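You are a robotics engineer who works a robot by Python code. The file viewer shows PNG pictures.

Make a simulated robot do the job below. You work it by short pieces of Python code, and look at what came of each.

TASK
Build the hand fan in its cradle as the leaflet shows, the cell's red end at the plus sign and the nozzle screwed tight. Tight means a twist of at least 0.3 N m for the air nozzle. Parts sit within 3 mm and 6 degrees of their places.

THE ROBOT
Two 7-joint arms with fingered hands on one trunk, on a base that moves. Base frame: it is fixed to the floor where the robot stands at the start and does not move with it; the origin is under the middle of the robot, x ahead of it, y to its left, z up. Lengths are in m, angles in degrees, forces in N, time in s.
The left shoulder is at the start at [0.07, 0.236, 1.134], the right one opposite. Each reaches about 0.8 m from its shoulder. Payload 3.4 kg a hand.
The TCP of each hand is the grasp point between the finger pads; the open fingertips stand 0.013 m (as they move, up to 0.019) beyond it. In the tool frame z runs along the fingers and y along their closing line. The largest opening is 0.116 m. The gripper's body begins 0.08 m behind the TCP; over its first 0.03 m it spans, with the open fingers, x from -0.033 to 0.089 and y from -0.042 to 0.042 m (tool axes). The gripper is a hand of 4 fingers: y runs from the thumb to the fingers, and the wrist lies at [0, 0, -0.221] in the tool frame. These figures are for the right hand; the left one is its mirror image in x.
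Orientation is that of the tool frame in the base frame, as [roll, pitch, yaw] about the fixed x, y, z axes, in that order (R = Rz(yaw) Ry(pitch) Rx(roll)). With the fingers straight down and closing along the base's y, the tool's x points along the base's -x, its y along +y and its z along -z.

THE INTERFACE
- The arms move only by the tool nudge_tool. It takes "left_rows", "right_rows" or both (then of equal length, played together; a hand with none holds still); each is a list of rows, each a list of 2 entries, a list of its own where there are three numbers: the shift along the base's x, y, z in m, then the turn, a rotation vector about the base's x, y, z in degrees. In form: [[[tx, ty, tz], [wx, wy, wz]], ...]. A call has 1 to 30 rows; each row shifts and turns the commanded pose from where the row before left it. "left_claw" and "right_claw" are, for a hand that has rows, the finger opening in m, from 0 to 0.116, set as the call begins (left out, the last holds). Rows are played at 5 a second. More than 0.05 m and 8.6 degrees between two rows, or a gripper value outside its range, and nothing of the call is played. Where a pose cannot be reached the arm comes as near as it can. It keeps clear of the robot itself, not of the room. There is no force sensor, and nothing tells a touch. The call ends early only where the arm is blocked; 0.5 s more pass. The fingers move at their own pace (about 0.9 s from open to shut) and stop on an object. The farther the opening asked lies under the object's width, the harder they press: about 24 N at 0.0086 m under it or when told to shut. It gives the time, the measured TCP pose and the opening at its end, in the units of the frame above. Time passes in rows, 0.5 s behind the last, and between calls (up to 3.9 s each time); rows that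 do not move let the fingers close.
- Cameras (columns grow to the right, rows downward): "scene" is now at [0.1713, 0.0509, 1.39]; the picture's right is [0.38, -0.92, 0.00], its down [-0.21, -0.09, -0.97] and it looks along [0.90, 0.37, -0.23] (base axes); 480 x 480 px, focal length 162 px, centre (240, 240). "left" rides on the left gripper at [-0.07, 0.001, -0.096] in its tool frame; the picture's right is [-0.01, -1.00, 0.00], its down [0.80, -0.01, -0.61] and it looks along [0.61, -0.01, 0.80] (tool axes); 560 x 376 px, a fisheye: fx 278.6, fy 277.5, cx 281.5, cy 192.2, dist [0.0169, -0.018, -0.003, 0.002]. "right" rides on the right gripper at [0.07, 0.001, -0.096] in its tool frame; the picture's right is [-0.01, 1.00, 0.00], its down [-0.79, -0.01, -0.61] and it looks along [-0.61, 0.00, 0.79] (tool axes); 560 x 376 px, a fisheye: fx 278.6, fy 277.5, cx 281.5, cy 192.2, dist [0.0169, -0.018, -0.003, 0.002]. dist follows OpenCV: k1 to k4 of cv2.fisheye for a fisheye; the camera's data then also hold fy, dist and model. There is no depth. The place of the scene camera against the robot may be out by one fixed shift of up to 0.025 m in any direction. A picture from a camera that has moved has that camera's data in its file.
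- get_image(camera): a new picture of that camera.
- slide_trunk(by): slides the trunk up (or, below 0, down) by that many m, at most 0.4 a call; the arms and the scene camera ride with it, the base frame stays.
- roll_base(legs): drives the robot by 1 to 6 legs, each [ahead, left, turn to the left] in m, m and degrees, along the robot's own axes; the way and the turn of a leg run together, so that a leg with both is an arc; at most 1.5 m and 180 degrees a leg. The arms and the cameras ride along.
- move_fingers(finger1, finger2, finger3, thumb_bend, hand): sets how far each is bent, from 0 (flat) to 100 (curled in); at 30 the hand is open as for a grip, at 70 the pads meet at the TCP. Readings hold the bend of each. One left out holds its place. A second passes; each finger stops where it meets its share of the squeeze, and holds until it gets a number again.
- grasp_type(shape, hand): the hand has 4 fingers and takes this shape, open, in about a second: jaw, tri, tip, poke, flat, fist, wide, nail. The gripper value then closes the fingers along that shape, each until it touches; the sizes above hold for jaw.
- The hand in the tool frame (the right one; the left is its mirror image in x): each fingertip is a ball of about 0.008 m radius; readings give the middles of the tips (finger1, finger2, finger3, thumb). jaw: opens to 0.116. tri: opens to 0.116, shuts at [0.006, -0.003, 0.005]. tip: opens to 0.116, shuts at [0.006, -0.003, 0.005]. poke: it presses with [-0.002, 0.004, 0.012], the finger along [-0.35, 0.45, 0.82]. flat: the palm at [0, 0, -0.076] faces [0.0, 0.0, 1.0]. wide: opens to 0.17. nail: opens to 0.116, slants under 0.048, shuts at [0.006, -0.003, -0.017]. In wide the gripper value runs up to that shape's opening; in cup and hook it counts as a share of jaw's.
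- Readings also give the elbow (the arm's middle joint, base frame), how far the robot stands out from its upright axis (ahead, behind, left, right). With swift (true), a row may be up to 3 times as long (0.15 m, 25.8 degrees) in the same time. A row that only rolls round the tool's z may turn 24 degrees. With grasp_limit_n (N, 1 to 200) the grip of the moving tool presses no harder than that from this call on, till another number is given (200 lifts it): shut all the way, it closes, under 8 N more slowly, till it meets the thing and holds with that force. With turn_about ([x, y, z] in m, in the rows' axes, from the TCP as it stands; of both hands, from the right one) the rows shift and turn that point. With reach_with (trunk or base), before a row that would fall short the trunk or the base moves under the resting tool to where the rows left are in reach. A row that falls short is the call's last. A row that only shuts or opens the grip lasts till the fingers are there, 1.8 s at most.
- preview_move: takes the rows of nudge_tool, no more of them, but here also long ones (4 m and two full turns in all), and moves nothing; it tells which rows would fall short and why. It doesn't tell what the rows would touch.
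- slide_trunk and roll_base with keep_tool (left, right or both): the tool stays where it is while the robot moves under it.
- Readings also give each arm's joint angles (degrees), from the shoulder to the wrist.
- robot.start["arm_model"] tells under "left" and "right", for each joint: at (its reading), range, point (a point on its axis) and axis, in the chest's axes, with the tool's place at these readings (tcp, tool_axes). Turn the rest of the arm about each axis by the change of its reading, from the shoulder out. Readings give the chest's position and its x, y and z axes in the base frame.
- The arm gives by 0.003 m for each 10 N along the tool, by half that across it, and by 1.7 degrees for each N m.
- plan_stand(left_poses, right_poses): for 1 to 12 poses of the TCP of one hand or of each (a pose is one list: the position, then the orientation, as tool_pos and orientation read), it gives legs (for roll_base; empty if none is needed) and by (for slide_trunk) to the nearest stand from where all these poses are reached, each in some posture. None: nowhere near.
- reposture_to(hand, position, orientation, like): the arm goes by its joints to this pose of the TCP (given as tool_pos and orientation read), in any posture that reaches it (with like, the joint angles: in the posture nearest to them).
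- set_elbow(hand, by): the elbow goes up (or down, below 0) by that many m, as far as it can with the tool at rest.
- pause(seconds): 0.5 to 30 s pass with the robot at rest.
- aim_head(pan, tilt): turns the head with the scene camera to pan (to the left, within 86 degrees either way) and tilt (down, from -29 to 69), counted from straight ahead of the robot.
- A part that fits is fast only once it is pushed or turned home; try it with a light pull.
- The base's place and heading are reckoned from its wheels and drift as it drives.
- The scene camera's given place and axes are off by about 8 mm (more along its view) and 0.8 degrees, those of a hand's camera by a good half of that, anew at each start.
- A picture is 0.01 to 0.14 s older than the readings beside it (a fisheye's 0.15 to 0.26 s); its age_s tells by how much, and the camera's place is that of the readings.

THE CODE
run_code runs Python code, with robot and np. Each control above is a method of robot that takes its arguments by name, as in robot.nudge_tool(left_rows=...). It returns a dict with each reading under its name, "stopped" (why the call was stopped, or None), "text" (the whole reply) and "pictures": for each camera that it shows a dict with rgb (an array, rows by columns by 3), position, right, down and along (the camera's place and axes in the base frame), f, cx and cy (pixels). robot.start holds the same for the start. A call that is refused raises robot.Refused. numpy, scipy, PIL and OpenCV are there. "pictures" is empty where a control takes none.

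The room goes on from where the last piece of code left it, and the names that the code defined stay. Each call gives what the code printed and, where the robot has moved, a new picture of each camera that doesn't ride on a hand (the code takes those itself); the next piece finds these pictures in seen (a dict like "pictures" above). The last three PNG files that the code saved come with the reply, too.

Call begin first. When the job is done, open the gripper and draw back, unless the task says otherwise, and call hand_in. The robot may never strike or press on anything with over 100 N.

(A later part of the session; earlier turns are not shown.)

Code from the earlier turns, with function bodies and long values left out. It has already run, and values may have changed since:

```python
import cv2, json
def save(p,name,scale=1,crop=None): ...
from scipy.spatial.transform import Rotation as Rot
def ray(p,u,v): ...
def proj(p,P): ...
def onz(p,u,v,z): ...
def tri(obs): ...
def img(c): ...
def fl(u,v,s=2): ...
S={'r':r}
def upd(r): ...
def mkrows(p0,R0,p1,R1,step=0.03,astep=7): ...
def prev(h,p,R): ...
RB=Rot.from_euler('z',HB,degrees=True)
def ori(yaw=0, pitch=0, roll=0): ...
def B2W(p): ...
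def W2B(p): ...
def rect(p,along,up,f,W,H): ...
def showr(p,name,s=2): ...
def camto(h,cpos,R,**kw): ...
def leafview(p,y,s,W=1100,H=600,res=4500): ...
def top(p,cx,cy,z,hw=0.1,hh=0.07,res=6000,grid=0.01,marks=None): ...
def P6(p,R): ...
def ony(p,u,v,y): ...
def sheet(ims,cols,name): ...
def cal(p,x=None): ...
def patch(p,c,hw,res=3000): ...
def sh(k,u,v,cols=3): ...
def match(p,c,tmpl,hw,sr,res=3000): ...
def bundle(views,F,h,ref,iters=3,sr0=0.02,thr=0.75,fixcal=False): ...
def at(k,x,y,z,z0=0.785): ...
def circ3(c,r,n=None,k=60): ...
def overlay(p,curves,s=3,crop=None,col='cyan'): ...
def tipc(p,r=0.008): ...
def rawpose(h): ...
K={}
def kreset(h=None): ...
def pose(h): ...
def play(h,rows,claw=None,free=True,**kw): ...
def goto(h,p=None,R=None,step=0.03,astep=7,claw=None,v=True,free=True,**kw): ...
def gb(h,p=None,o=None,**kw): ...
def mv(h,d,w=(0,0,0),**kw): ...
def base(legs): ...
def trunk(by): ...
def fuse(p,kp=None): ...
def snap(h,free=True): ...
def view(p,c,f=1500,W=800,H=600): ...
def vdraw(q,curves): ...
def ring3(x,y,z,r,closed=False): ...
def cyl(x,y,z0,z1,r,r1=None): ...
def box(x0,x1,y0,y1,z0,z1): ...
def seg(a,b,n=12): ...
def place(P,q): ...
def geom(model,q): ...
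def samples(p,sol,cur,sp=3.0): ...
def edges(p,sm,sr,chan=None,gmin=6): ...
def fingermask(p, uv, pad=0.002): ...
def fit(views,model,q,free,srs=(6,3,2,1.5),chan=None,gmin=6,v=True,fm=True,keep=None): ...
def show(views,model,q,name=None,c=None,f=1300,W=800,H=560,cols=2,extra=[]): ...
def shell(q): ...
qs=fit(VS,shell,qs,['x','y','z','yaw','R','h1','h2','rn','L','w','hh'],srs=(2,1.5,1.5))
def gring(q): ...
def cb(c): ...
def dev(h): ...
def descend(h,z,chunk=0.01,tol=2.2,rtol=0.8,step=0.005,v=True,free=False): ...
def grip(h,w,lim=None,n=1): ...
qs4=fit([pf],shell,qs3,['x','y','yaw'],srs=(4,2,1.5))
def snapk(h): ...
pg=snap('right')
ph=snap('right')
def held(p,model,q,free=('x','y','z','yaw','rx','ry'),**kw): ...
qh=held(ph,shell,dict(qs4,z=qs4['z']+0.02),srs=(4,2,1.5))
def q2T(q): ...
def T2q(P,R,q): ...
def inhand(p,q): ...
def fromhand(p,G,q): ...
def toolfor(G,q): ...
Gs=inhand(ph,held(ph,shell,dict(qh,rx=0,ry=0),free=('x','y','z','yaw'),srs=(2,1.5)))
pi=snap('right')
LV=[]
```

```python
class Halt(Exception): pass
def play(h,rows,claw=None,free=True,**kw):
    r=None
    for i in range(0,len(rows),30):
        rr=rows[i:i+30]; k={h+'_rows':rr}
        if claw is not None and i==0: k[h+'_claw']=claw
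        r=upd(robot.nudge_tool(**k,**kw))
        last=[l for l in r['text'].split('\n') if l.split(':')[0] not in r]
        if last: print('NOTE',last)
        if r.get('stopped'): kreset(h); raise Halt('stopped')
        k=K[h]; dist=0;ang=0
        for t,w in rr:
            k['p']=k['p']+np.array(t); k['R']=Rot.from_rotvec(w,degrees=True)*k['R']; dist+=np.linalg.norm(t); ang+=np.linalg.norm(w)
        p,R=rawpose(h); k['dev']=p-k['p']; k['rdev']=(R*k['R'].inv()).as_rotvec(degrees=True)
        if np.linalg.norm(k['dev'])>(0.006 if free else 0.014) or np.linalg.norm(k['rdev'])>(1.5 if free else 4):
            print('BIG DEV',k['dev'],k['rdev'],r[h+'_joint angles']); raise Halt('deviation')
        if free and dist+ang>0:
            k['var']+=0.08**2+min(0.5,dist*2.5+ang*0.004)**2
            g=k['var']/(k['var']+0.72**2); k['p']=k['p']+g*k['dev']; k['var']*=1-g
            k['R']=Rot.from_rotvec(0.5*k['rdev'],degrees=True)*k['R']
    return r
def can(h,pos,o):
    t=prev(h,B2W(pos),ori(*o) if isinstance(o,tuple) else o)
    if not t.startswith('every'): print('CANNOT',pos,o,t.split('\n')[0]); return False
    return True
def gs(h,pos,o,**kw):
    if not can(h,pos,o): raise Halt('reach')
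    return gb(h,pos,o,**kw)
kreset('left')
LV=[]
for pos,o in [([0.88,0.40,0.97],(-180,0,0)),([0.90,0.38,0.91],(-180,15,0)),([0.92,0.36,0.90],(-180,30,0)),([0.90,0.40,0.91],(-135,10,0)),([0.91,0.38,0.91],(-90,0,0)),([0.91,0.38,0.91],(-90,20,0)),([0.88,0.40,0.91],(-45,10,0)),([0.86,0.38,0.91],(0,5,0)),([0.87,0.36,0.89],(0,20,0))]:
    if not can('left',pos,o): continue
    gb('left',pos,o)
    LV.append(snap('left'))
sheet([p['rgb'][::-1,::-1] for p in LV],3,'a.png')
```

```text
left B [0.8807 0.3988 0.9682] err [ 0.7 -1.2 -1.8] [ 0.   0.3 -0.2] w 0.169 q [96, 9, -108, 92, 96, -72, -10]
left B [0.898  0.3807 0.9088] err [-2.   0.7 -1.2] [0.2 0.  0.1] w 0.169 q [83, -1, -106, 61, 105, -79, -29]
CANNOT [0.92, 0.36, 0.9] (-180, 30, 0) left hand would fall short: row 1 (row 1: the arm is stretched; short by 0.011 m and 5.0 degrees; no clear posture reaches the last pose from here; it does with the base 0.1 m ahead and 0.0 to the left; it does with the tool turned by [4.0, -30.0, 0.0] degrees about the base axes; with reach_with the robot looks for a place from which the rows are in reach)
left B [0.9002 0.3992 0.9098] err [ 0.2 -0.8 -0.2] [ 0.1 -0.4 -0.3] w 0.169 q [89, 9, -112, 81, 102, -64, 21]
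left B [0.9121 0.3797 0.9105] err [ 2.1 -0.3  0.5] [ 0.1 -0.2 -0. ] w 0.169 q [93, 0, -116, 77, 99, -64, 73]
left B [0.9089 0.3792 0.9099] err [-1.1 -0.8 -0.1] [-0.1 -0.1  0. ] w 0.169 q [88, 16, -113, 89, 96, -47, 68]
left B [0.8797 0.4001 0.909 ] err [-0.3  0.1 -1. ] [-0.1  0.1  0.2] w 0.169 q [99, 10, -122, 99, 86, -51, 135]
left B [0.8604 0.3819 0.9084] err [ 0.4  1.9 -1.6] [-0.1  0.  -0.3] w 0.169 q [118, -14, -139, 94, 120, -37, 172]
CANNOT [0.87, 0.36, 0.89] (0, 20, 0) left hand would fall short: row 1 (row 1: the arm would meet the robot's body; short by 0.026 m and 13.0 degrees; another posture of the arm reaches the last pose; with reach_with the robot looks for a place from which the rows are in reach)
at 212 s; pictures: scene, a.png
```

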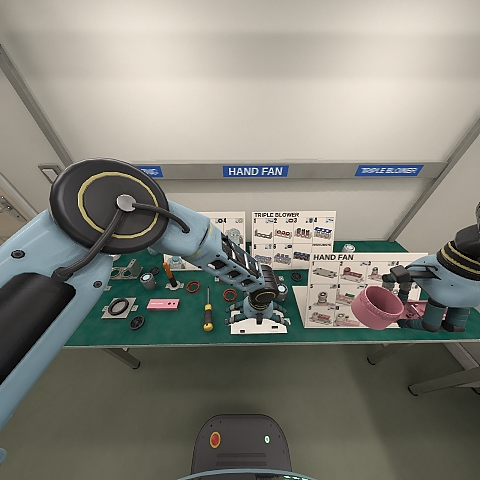

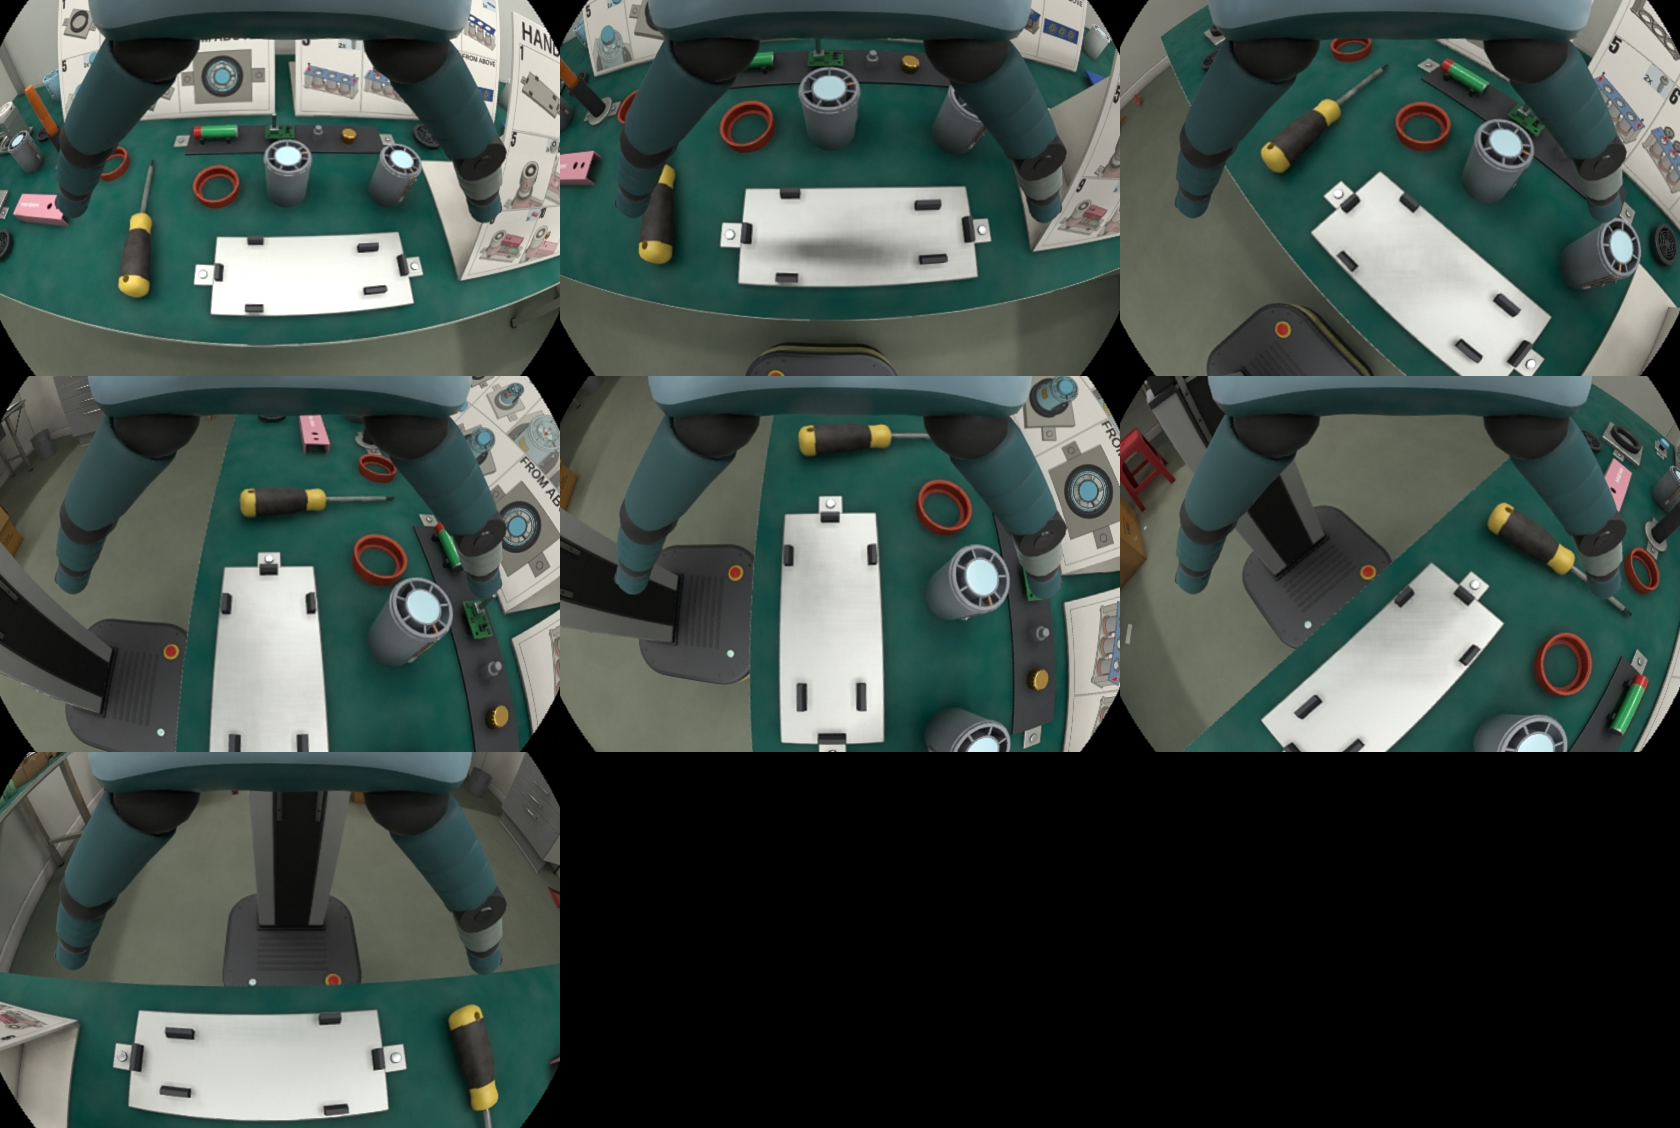

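```python
gs('left',[0.88,0.42,0.93],(-70,0))
gs('left',[0.88,0.42,0.95],(-140,0))
pp=[]
for pos,o in [([0.86,0.44,0.88],(-180,0,0)),([0.90,0.36,0.88],(-215,10,0)),([0.86,0.40,0.90],(-250,0,0)),([0.87,0.40,0.88],(-270,15,0))]:
    if not can('left',pos,o): continue
    gb('left',pos,o)
    LV.append(snap('left'))
p=LV[1]
def f1(u,v,z): return W2B(onz(p,*sh(1,u,v),z))
FL={'c1':(f1(745,188,0.786),0.008),'c2':(f1(965,187,0.786),0.008),'c3':(f1(739,284,0.786),0.008),'c4':(f1(977,277,0.786),0.008),'s1':(f1(730,234,0.783),0.009),'s2':(f1(982,230,0.783),0.009),
 'b1':(f1(790,193,0.79),0.012),'b2':(f1(928,204,0.79),0.016),'b3':(f1(933,259,0.79),0.016),'b4':(f1(787,277,0.79),0.012),'m':(f1(829,88,0.85),0.017),'ring':(f1(747,125,0.79),0.033),'knob':(f1(910,62,0.80),0.011)}
ptsL,obs=bundle(LV,FL,'left',1,iters=4,sr0=0.016,thr=0.75); print(ptsL)
```

```text
left B [0.8795 0.4191 0.9297] err [-0.5 -0.9 -0.3] [-0.   0.  -0.2] w 0.169 q [107, 4, -126, 93, 107, -55, 97]
left B [0.8812 0.421  0.9501] err [1.2 1.  0.1] [ 0.1  0.2 -0.2] w 0.169 q [105, 8, -120, 95, 104, -61, 28]
left B [0.8603 0.438  0.8805] err [ 0.3 -2.   0.5] [0.1 0.1 0.1] w 0.169 q [97, 9, -124, 97, 93, -55, -6]
left B [0.8995 0.3598 0.8807] err [-0.5 -0.2  0.7] [-0.1  0.3  0.1] w 0.169 q [84, -11, -116, 56, 105, -74, -60]
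left B [0.86   0.3995 0.8996] err [-0.  -0.5 -0.4] [-0.1  0.1 -0. ] w 0.169 q [95, 5, -119, 92, 94, -60, -75]
left B [0.8698 0.3995 0.8806] err [-0.2 -0.5  0.6] [0.1 0.1 0. ] w 0.169 q [90, -8, -121, 75, 96, -74, -98]
0 113 rms 0.44 cal mm [-3.8 -1.6 -3.6] deg [-0.18 -0.22  0.08]
1 116 rms 0.44 cal mm [-3.9 -1.6 -3.8] deg [-0.19 -0.22  0.07]
2 116 rms 0.44 cal mm [-3.9 -1.6 -3.8] deg [-0.19 -0.22  0.07]
3 116 rms 0.44 cal mm [-3.9 -1.6 -3.8] deg [-0.19 -0.22  0.08]
 view 0 13 [ 0.46 -0.19] [0.14 0.13]
 view 1 13 [-0.34 -0.64] [0.21 0.17]
 view 2 11 [-0.6   0.15] [0.28 0.23]
 view 3 7 [-0.18 -0.27] [0.21 0.37]
 view 4 12 [0.43 0.18] [0.16 0.15]
 view 5 8 [-0.39  0.23] [0.23 0.11]
 view 6 9 [0.07 0.11] [0.2  0.32]
 view 7 11 [-0.04 -0.08] [0.24 0.32]
 view 8 12 [-0.08  0.62] [0.35 0.28]
 view 9 10 [0.68 0.22] [0.34 0.16]
 view 10 10 [-0.09 -0.37] [0.19 0.3 ]
sd [0.3  0.35 0.46] [0.07 0.07 0.1 ]
{'c1': array([0.9453, 0.4698, 0.7861]), 'c2': array([0.9489, 0.2555, 0.7859]), 'c3': array([0.8552, 0.466 , 0.7861]), 'c4': array([0.8603, 0.2533, 0.7856]), 's1': array([0.9006, 0.4805, 0.7823]), 's2': array([0.9054, 0.2411, 0.7818]), 'b1': array([0.9401, 0.4247, 0.789 ]), 'b2': array([0.9301, 0.2984, 0.7896]), 'b3': array([0.8792, 0.2979, 0.7906]), 'b4': array([0.8643, 0.4226, 0.7898]), 'm': array([1.0138, 0.3897, 0.8462]), 'ring': array([1.0141, 0.4771, 0.7918]), 'knob': array([1.1081, 0.296 , 0.7957])}
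at 226 s; pictures: scene
```

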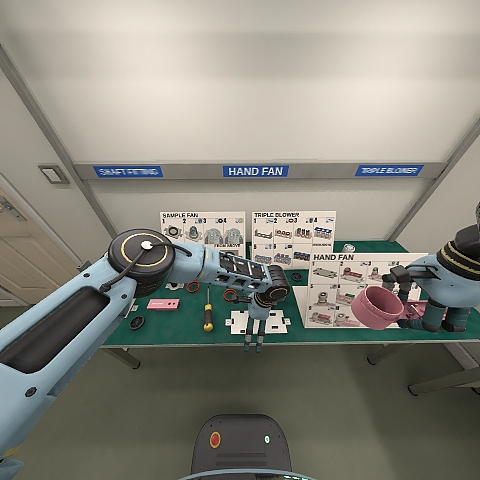

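```python
LV=[cal(p) for p in LV]
def plate(q): return [],[np.array([[q['x0'],-q['pw'],0],[q['x1'],-q['pw'],0],[q['x1'],q['pw'],0],[q['x0'],q['pw'],0],[q['x0'],-q['pw'],0]])]
def stops(q):
    h=q['sh'];t=q['st']
    S_=[]
    for s in(-1,1):
        S_.append(box(-q['l1'],q['l1'],s*q['a'],s*(q['a']+t),0,h))
        S_.append(box(q['xs']-q['l2'],q['xs']+q['l2'],s*q['b'],s*(q['b']+t),0,h))
    S_.append(box(-q['c']-t,-q['c'],-q['l3'],q['l3'],0,h)); S_.append(box(q['d'],q['d']+t,-q['l4'],q['l4'],0,h))
    return S_,[]
def cradle(q): return stops(q)[0],plate(q)[1]
qc=dict(x=0.902,y=0.4236,z=0.786,yaw=-88.8,x0=-0.044,x1=0.169,pw=0.045,sh=0.007,st=0.006,l1=0.008,l2=0.012,l3=0.008,l4=0.012,a=0.0345,b=0.022,c=0.0345,d=0.160,xs=0.1255)
qc=fit(LV,plate,qc,['x','z','yaw','x0','x1','pw'],srs=(4,2,1.5))
qc=fit(LV,stops,qc,['x','y','yaw','sh','st','l1','l2','l3','l4','a','b','c','d','xs'],srs=(3,2,1.5,1.5),gmin=15)
show([LV[k] for k in (1,4,7,10)],cradle,qc,'a.png',f=700,W=900,H=600)
sheet([view(LV[7],[0.90,0.44,0.79],2200)['rgb'],view(LV[10],[0.90,0.28,0.79],2200)['rgb'],view(LV[8],[0.90,0.28,0.79],2200)['rgb'],view(LV[6],[0.90,0.28,0.79],2200)['rgb']],2,'b.png')
```

```text
fit n 2207 med|e| 0.35 x=0.9014(0.03) z=0.7863(0.08) yaw=-88.6432(0.02) x0=-0.0445(0.04) x1=0.1693(0.08) pw=0.0443(0.02)
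fit n 1223 med|e| 0.36 x=0.9015(0.04) y=0.4239(0.06) yaw=-88.6877(0.02) sh=0.0084(0.16) st=0.0076(0.06) l1=0.0087(0.06) l2=0.0116(0.09) l3=0.0087(0.09) l4=0.0118(0.11) a=0.0341(0.05) b=0.0211(0.05) c=0.0340(0.09) d=0.1592(0.11) xs=0.1250(0.11)
at 226 s; pictures: a.png, b.png
```

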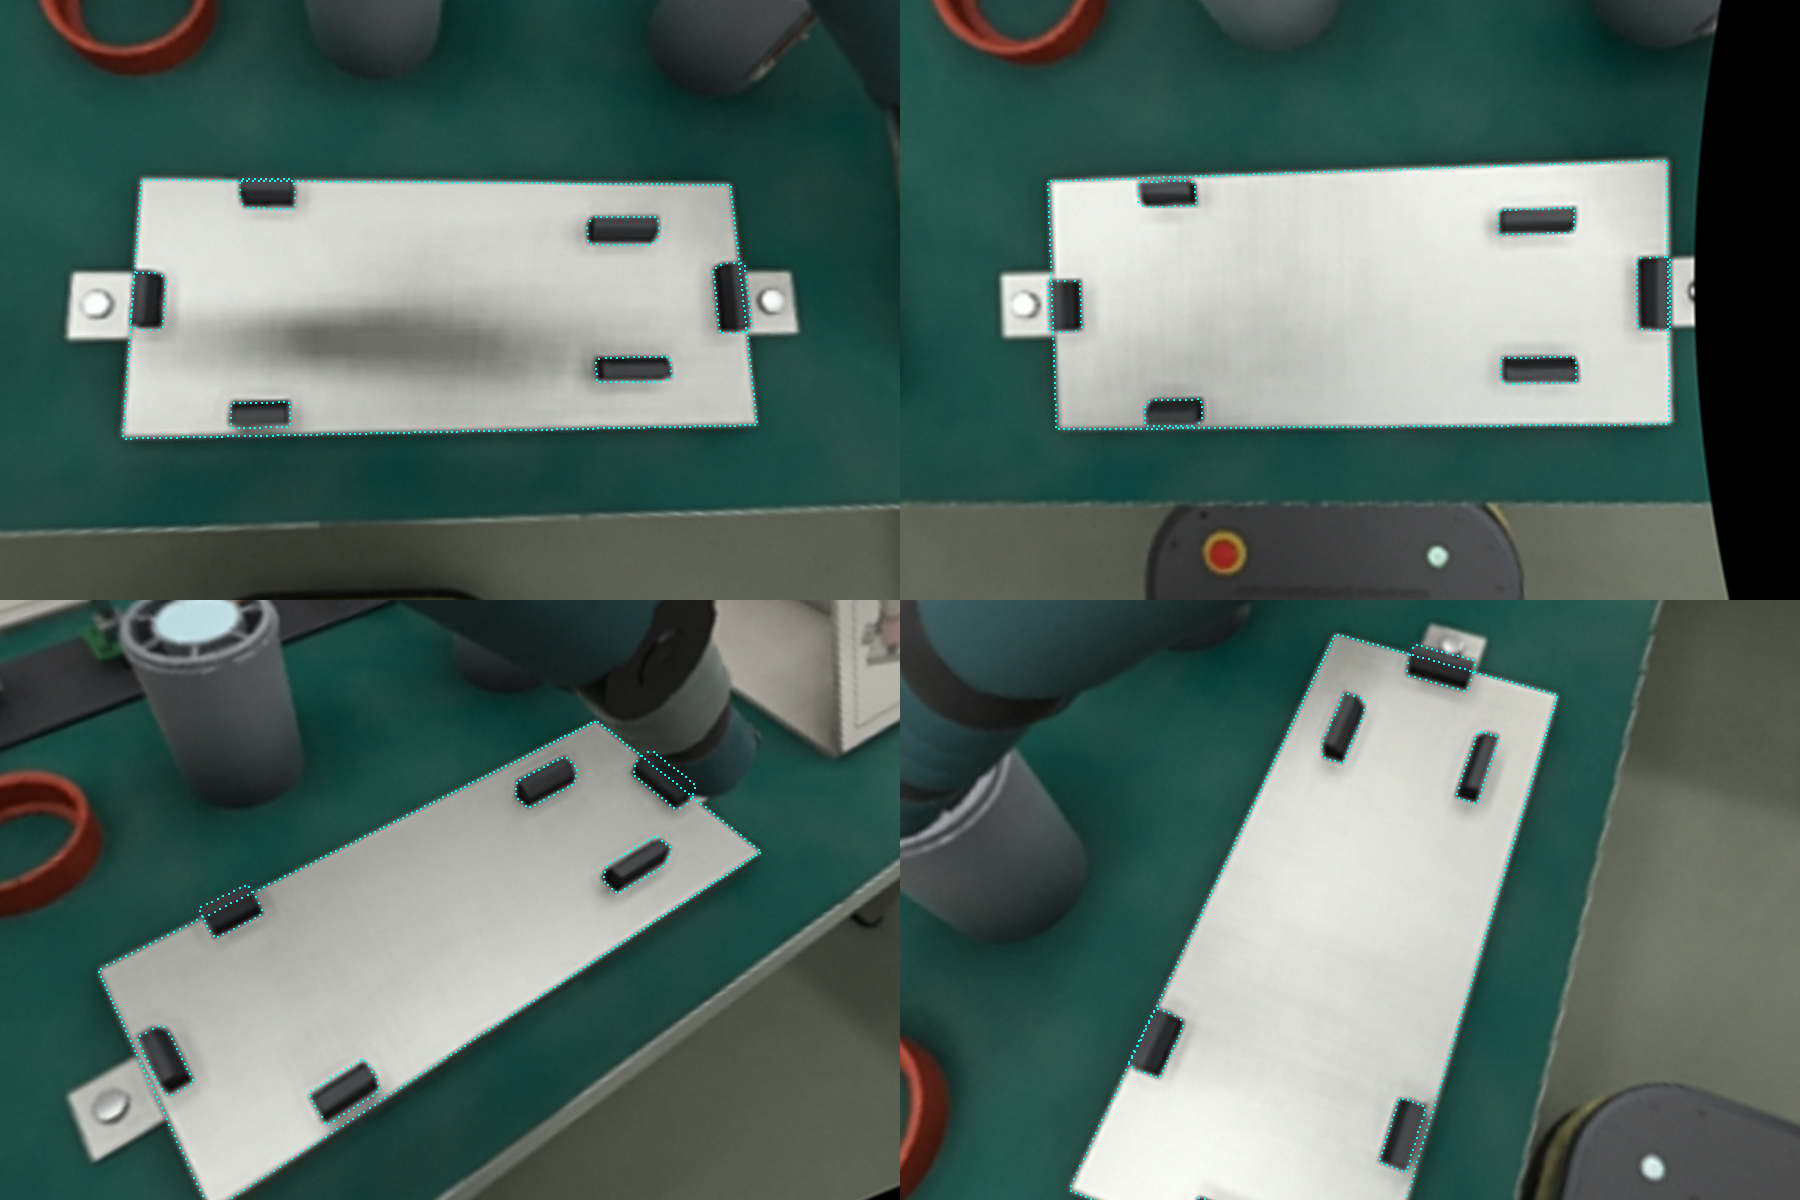

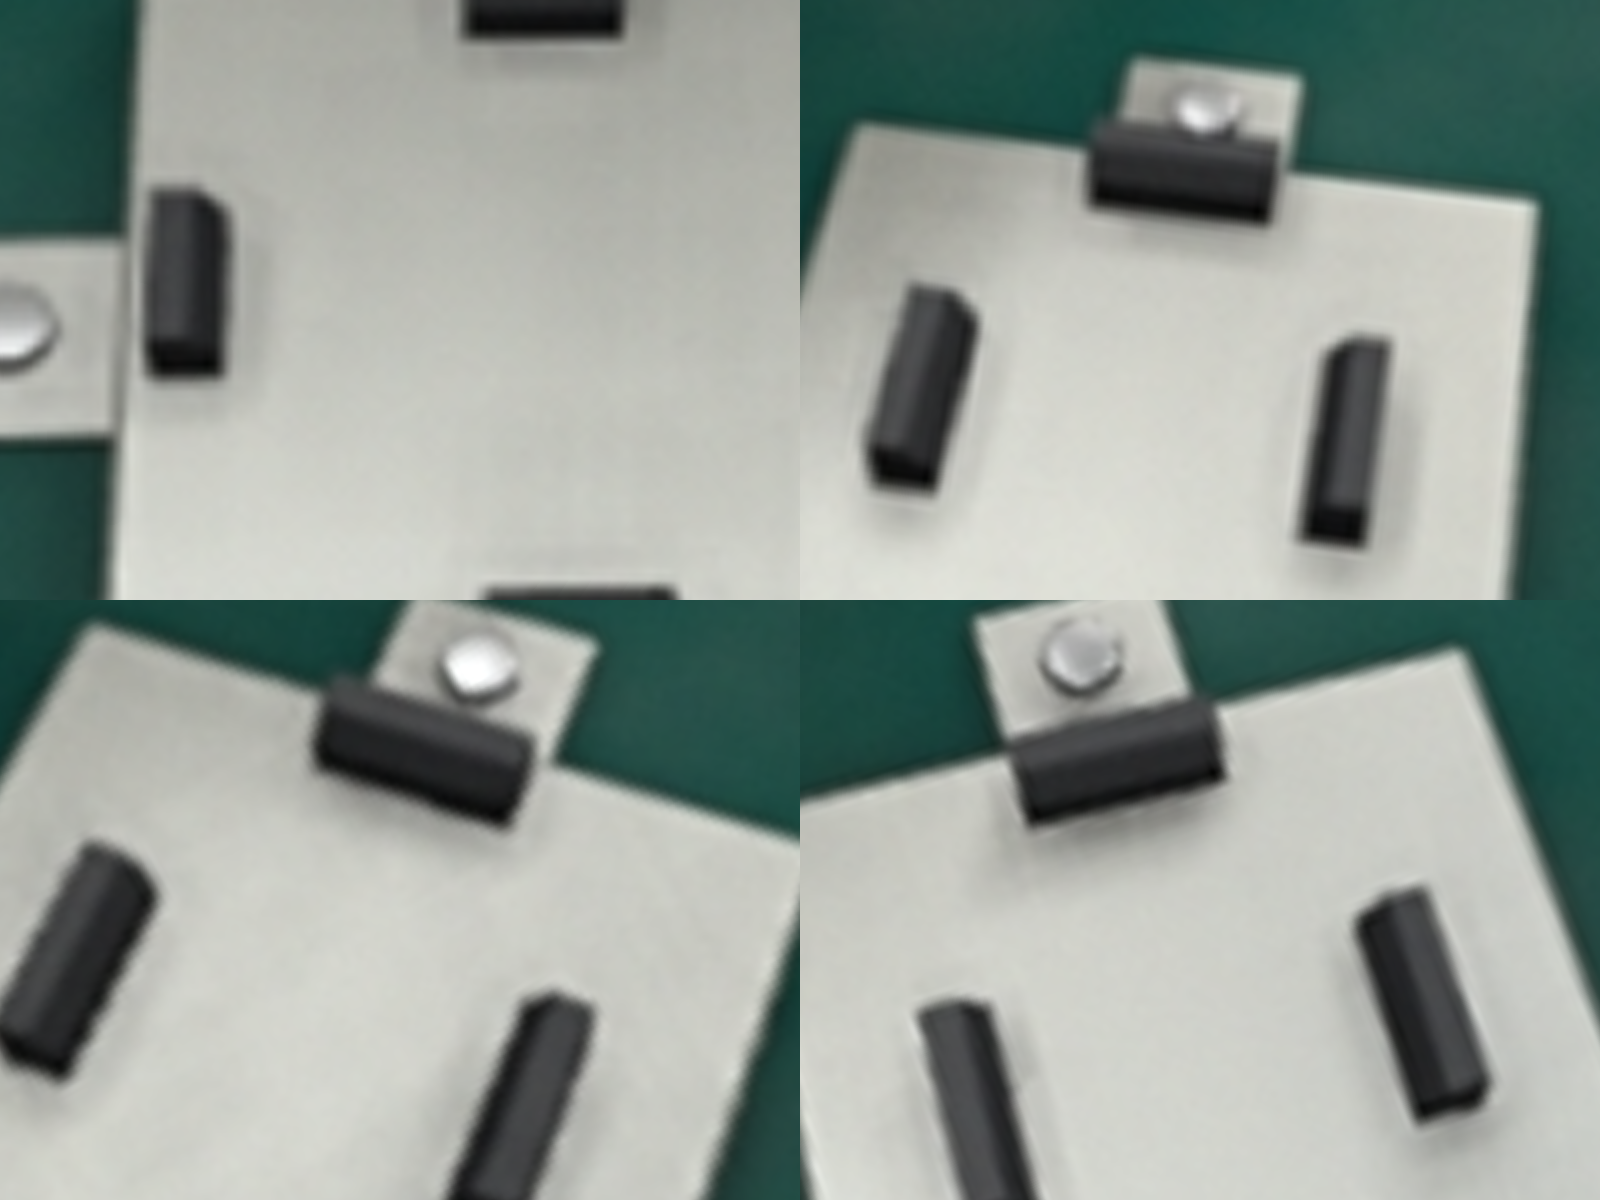

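```python
gs('left',[0.85,0.56,0.90],(-250,0))
gs('left',[0.85,0.56,0.86],(-250,0))
qt=dict(qs,x=qc['x'],y=qc['y'],z=qc['z'],yaw=qc['yaw'],rx=0,ry=0)
tp,tR=toolfor(Gs,qt); print(W2B(tp))
gs('right',[0.80,0.30,1.08],(270,0),step=0.02)
gs('right',W2B(tp)+[0,0,0.08],tR,step=0.02)
gs('right',W2B(tp)+[0,0,0.025],tR,step=0.01)
pa=snap('right');pl=snap('left')
qa=held(pa,shell,fromhand(pa,Gs,qs),srs=(3,2,1.5))
ca=fit([pa],stops,qc,['x','y','yaw'],srs=(3,2,1.5),gmin=15,keep=lambda p,uv,P:P[:,1]<0.33)
ql=held(pl,shell,fromhand(pa,Gs,qs),free=('x','y','z'),srs=(3,2,1.5))
cl=fit([pl],plate,qc,['x','y','yaw'],srs=(3,2,1.5))
sheet(show([pa],cradle,qc,f=450,W=800,H=700)+show([pl],shell,ql,f=900,W=800,H=700),2,'a.png')
```

```text
left B [0.8495 0.5612 0.8998] err [-0.5  1.2 -0.2] [-0.1 -0.3  0.1] w 0.169 q [101, 36, -127, 115, 84, -58, -83]
left B [0.8494 0.5586 0.8617] err [-0.6 -1.4  1.7] [-0.1 -0.   0.1] w 0.169 q [92, 35, -125, 110, 79, -57, -82]
[0.9019 0.3594 0.8007]
right B [0.8014 0.3002 1.0792] err [ 1.4  0.2 -0.8] [-0.1  0.  -0.4] w 0.0357 q [90, 48, -80, 131, -82, 97, -95]
right B [0.9015 0.3585 0.8806] err [-0.4 -0.9 -0.1] [-0.2 -0.1  0. ] w 0.0357 q [74, 28, -97, 96, -106, 77, -109]
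right B [0.9023 0.3604 0.8257] err [ 0.5  1.  -0. ] [-0.2 -0.1  0. ] w 0.0358 q [69, 24, -100, 89, -109, 71, -111]
fit n 197 med|e| 0.19 x=0.9004(0.14) y=0.4248(0.06) z=0.8099(0.05) yaw=-88.0278(0.05) rx=-1.0356(0.04) ry=-0.1778(0.21)
fit n 33 med|e| 0.48 x=0.8831(2.69) y=0.4270(0.51) yaw=-80.1684(1.15)
fit n 58 med|e| 0.16 x=0.9001(0.22) y=0.4228(0.47) z=0.8082(0.43)
fit n 93 med|e| 0.19 x=0.9006(0.13) y=0.4233(0.14) yaw=-88.7983(0.10)
at 237 s; pictures: scene, a.png
```

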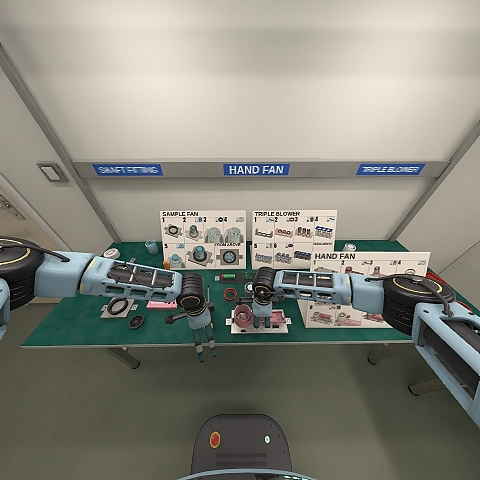

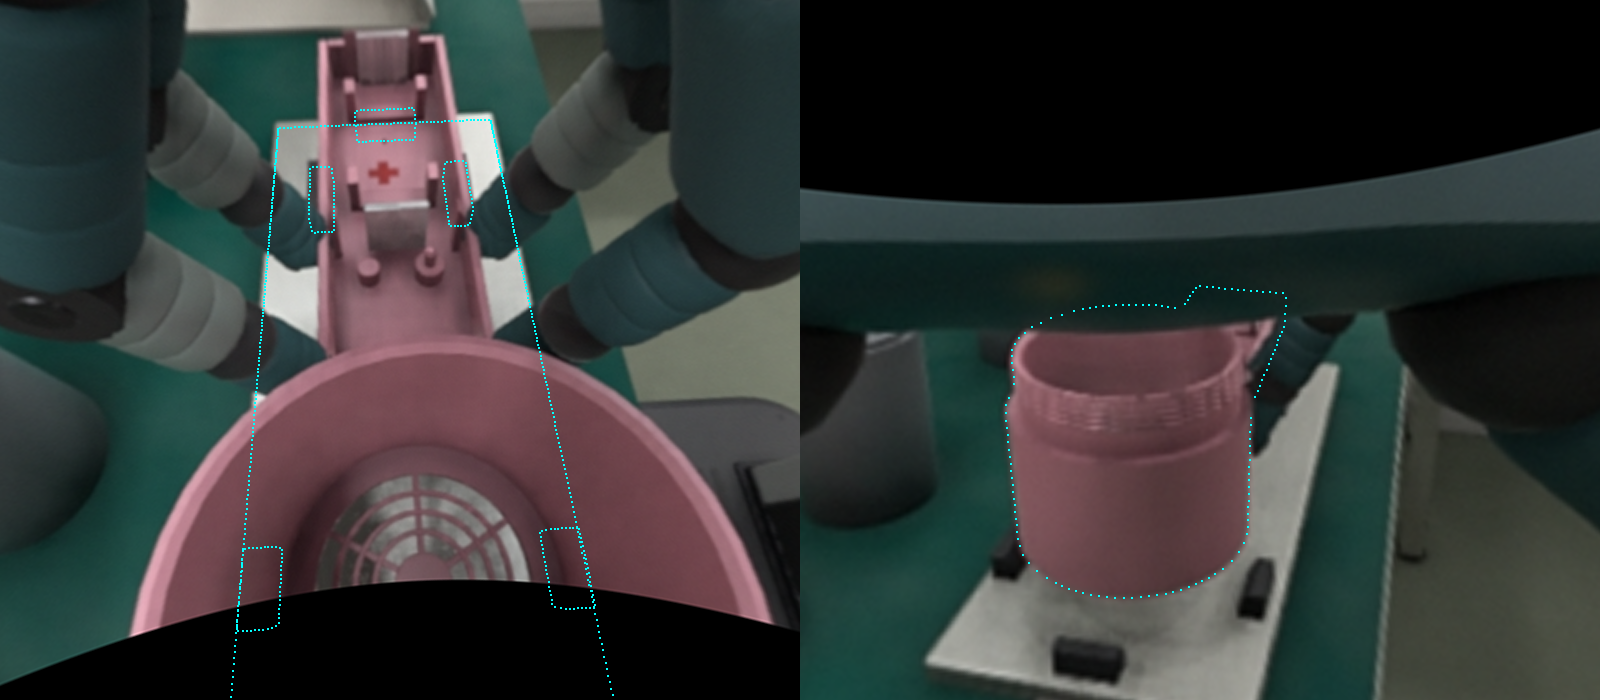

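```python
def occl(*mq,pad=2.0):
    def keep(p,uv,P):
        ok=np.ones(len(uv),bool)
        for model,q in mq:
            for s in geom(model,q)[0]:
                sm=samples(p,[s],[]); H=np.array([x[4] for x in sm],np.float32)
                ok&=np.array([cv2.pointPolygonTest(H,(float(a),float(b)),True)<-pad for a,b in uv])
        return ok
    return keep
ca=fit([pa],plate,qc,['x','y'],srs=(5,3,1.5),gmin=25,keep=occl((shell,qa)))
ca=fit([pa],plate,ca,['x','y','z'],srs=(2,1.5),gmin=25,keep=occl((shell,qa)))
gs('left',[0.87,0.53,0.87],(-255,12))
mv('right',[0,0,-12],step=0.004)
pa=snap('right');pl=snap('left')
qa=held(pa,shell,fromhand(pa,Gs,qs),srs=(3,2,1.5))
ca=fit([pa],plate,qc,['x','y'],srs=(5,3,1.5),gmin=25,keep=occl((shell,qa)))
ql=held(pl,shell,fromhand(pa,Gs,qs),free=('x','y','z'),srs=(3,2,1.5))
cl=fit([pl],plate,qc,['x','y','yaw'],srs=(3,2,1.5),gmin=25,keep=occl((shell,ql)))
sheet(show([pa],cradle,ca,f=450,W=800,H=700)+show([pl],shell,ql,f=900,W=800,H=700),2,'a.png')
```

```text
fit n 53 med|e| 0.24 x=0.9008(0.08) y=0.4197(0.22)
fit n 66 med|e| 0.22 x=0.9018(0.08) y=0.4239(0.36) z=0.7895(0.22)
left B [0.8715 0.5308 0.8711] err [1.5 0.8 1.1] [ 0.1  0.3 -0.2] w 0.169 q [93, 18, -123, 96, 89, -69, -88]
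right B [0.901  0.3603 0.8136] err [-1.   0.5 -0.1] [ 0. -0.  0.] w 0.0358 q [67, 23, -100, 87, -110, 69, -112]
fit n 197 med|e| 0.18 x=0.8999(0.15) y=0.4249(0.07) z=0.7982(0.05) yaw=-87.9997(0.06) rx=-0.9404(0.03) ry=-0.0925(0.22)
fit n 78 med|e| 0.36 x=0.9008(0.08) y=0.4212(0.21)
fit n 73 med|e| 0.24 x=0.8994(0.13) y=0.4231(0.30) z=0.7962(0.35)
fit n 73 med|e| 0.1 x=0.9006(0.09) y=0.4241(0.10) yaw=-88.7004(0.11)
at 240 s; pictures: scene, a.png
```

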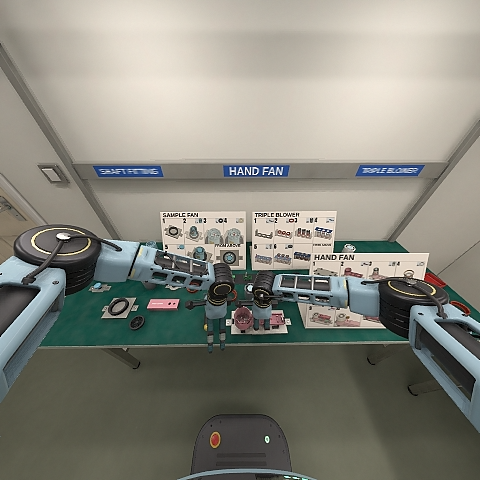

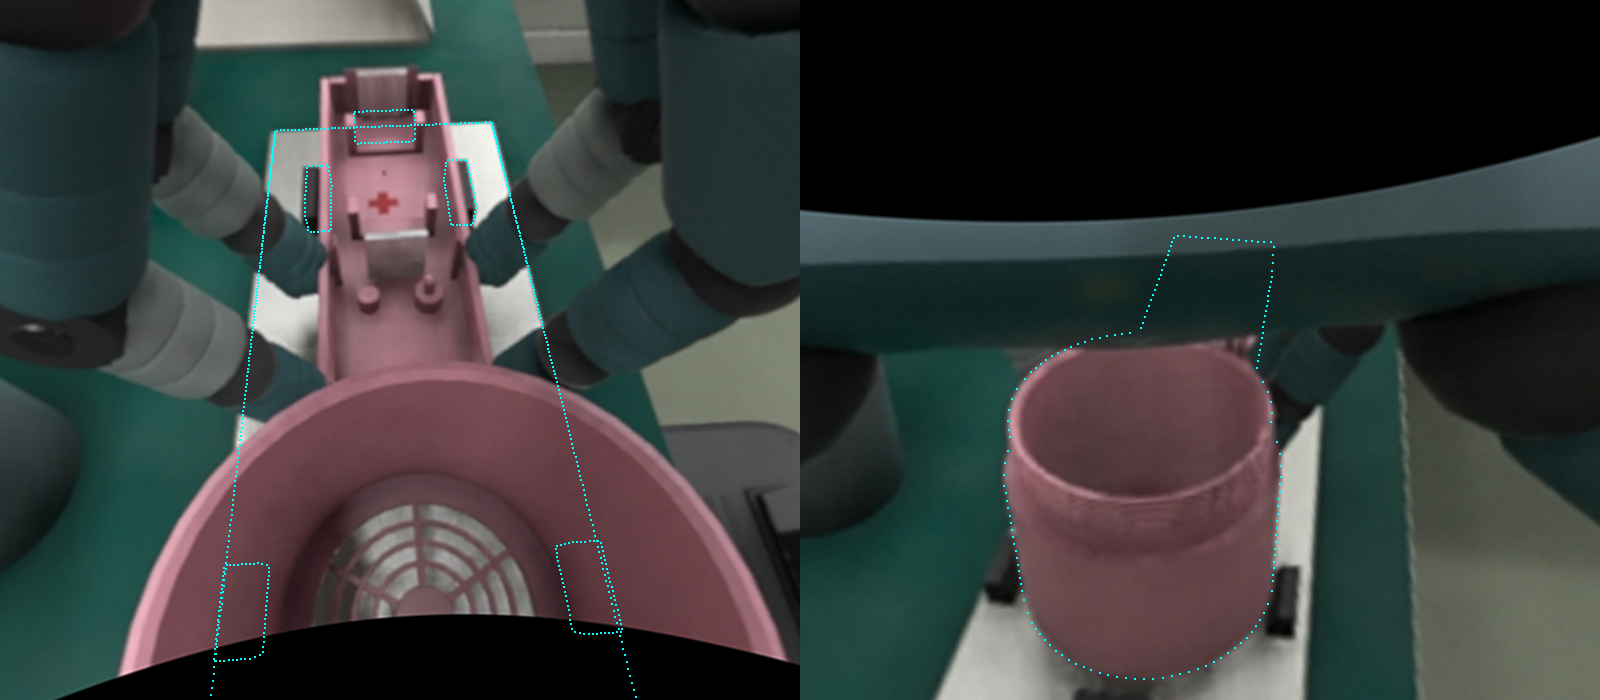

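```python
G2=inhand(pa,dict(qa,rx=-0.7,ry=0))
qt=dict(qs,x=0.9009,y=0.4245,z=0.7982,yaw=qc['yaw'],rx=0,ry=0)
tp,tR=toolfor(G2,qt)
goto('right',tp+(K['right']['p']-pa['tp']),tR,step=0.002)
z0=K['right']['p'][2]
for dz in [4,7,9,10.5,12,13]:
    ok=descend('right',z0-dz/1000,step=0.002,tol=2.0)
    pl=snap('left'); ql=fit([pl],shell,dict(ql,z=0.7962-dz/1000,rx=0,ry=0),['x','y','z'],srs=(3,1.5),v=False); print(dz,'left sees',ql['x'].round(4),ql['y'].round(4),ql['z'].round(4))
    if not ok: break
pa=snap('right',False)
sheet(show([pa],cradle,ca,f=450,W=800,H=700)+show([pl],shell,ql,f=900,W=800,H=700),2,'a.png')
```

```text
right B [0.9028 0.3593 0.8122] err [ 0.8 -0.  -0.7] [-0.   0.   0.1] w 0.0358 q [67, 24, -100, 87, -110, 69, -111]
  z 0.8087 dev [ 0.3  1.2 -0.8] [ 0.  -0.1  0. ] w 0.0358
4 left sees 0.9002 0.4221 0.7921
  z 0.8057 dev [ 0.3  0.4 -0.5] [ 0.  -0.1  0. ] w 0.0358
7 left sees 0.9005 0.4222 0.7887
  z 0.8037 dev [-0.1 -0.4 -1. ] [ 0.  -0.1  0. ] w 0.0358
9 left sees 0.9005 0.422 0.7868
  z 0.8022 dev [ 0.1  0.6 -0.1] [-0.  0.  0.] w 0.0358
10.5 left sees 0.9007 0.422 0.7855
  z 0.8007 dev [0.1 0.6 1.3] [-0.  0.  0.] w 0.0358
12 left sees 0.9008 0.4221 0.7855
  z 0.7997 dev [0.1 0.6 2.1] [-0.   0.  -0.1] w 0.0358
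  contact?
13 left sees 0.9009 0.422 0.7854
at 249 s; pictures: scene, a.png
```

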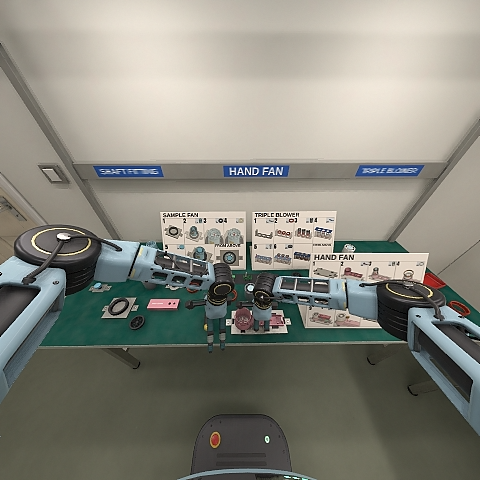

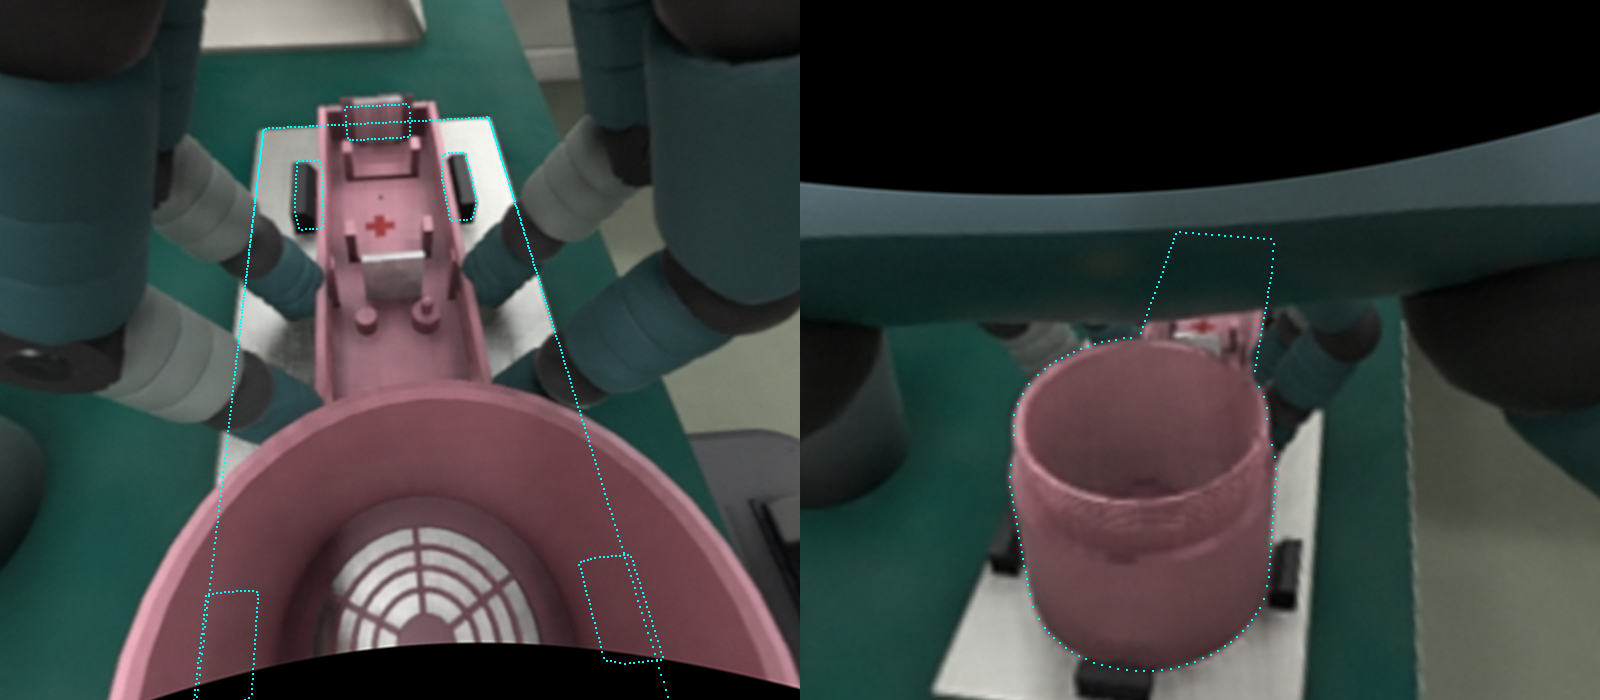

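```python
mv('right',[0,0,2],free=False)
grip('right',0.056,n=2)
mv('right',[0,0,30],step=0.006)
mv('right',[0,0,55],step=0.015)
gs('left',[0.84,0.66,0.98],(-220,0))
pa=snap('right')
upd(robot.grasp_type(shape='wide',hand='right'))
SV=[]
for pos,o in [([0.90,0.37,0.90],(225,-10)),([0.90,0.35,0.89],(180,-15)),([0.90,0.36,0.89],(135,-15)),([0.90,0.34,0.89],(90,-15)),([0.89,0.35,0.89],(45,-15)),([0.90,0.34,0.885],(0,-20)),([0.86,0.34,0.87],(0,0))]:
    if not can('right',pos,o): continue
    gb('right',pos,o)
    SV.append(snap('right'))
qS=fit(SV,shell,dict(qs,x=0.901,y=0.424,z=0.788,yaw=-88.7,rx=0,ry=0),['x','y','z','yaw','rx','ry'],srs=(4,2,1.5))
cS=fit(SV,plate,dict(qc,z=0.788),['x','y','z','yaw'],srs=(4,2,1.5),gmin=25,keep=occl((shell,qS)))
show([SV[k] for k in (1,3,5,6)],shell,qS,'a.png',f=650,W=900,H=600)
```

```text
right B [0.9023 0.3599 0.802 ] err [0.1 0.6 0.3] [-0.  0.  0.] w 0.0358 q [66, 23, -101, 85, -111, 68, -112]
grip 0.0558 [[0.0188, 0.0359, 0.004], [-0.0195, 0.0363, 0.0044], [-0.0191, -0.0354, 0.0042], [0.0188, -0.0359, 0.0039]] dev [ 0.2  0.2 -0. ] [ 0.  -0.1  0. ]
right B [0.9028 0.3598 0.8321] err [0.6 0.5 0.4] [ 0.  -0.1  0. ] w 0.0557 q [69, 25, -99, 90, -109, 71, -111]
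right B [0.9014 0.3582 0.8862] err [-0.9 -1.2 -0.6] [ 0. -0.  0.] w 0.0557 q [74, 28, -96, 96, -105, 77, -109]
left B [0.8408 0.6603 0.98  ] err [0.8 0.3 0. ] [-0.1 -0.2  0.2] w 0.169 q [111, 63, -123, 126, 89, -73, -70]
right B [0.9002 0.3709 0.9006] err [0.2 0.9 0.6] [ 0.3  0.1 -0. ] w 0.1699 q [69, 34, -91, 105, -114, 73, -59]
right B [0.8992 0.3506 0.8921] err [-0.8  0.6  2.1] [-0.1 -0.   0.3] w 0.1699 q [63, 34, -89, 110, -130, 81, -10]
right B [0.9007 0.3602 0.8899] err [ 0.7  0.2 -0.1] [-0.1  0.1 -0.3] w 0.1699 q [59, 22, -83, 100, -131, 97, 31]
right B [0.8999 0.3411 0.8892] err [-0.1  1.1 -0.8] [-0.1  0.1  0.2] w 0.1699 q [57, 19, -77, 91, -126, 104, 67]
right B [0.8906 0.351  0.8896] err [ 0.6  1.  -0.4] [-0.1  0.1 -0.1] w 0.1699 q [60, 18, -78, 83, -113, 102, 109]
right B [0.8994 0.3391 0.885 ] err [-0.6 -0.9  0. ] [-0.2 -0.2 -0.2] w 0.1699 q [55, 20, -68, 76, -107, 102, 142]
right B [0.86   0.3407 0.8689] err [ 0.   0.7 -1.1] [-0.3  0.2 -0.2] w 0.1699 q [48, 32, -73, 106, -124, 92, 158]
fit n 1352 med|e| 0.53 x=0.9013(0.06) y=0.4238(0.04) z=0.7885(0.10) yaw=-88.6472(0.03) rx=0.2769(0.07) ry=-0.8413(0.12)
fit n 1328 med|e| 0.38 x=0.9013(0.04) y=0.4237(0.05) z=0.7889(0.07) yaw=-88.6175(0.02)
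at 273 s; pictures: scene, a.png
```

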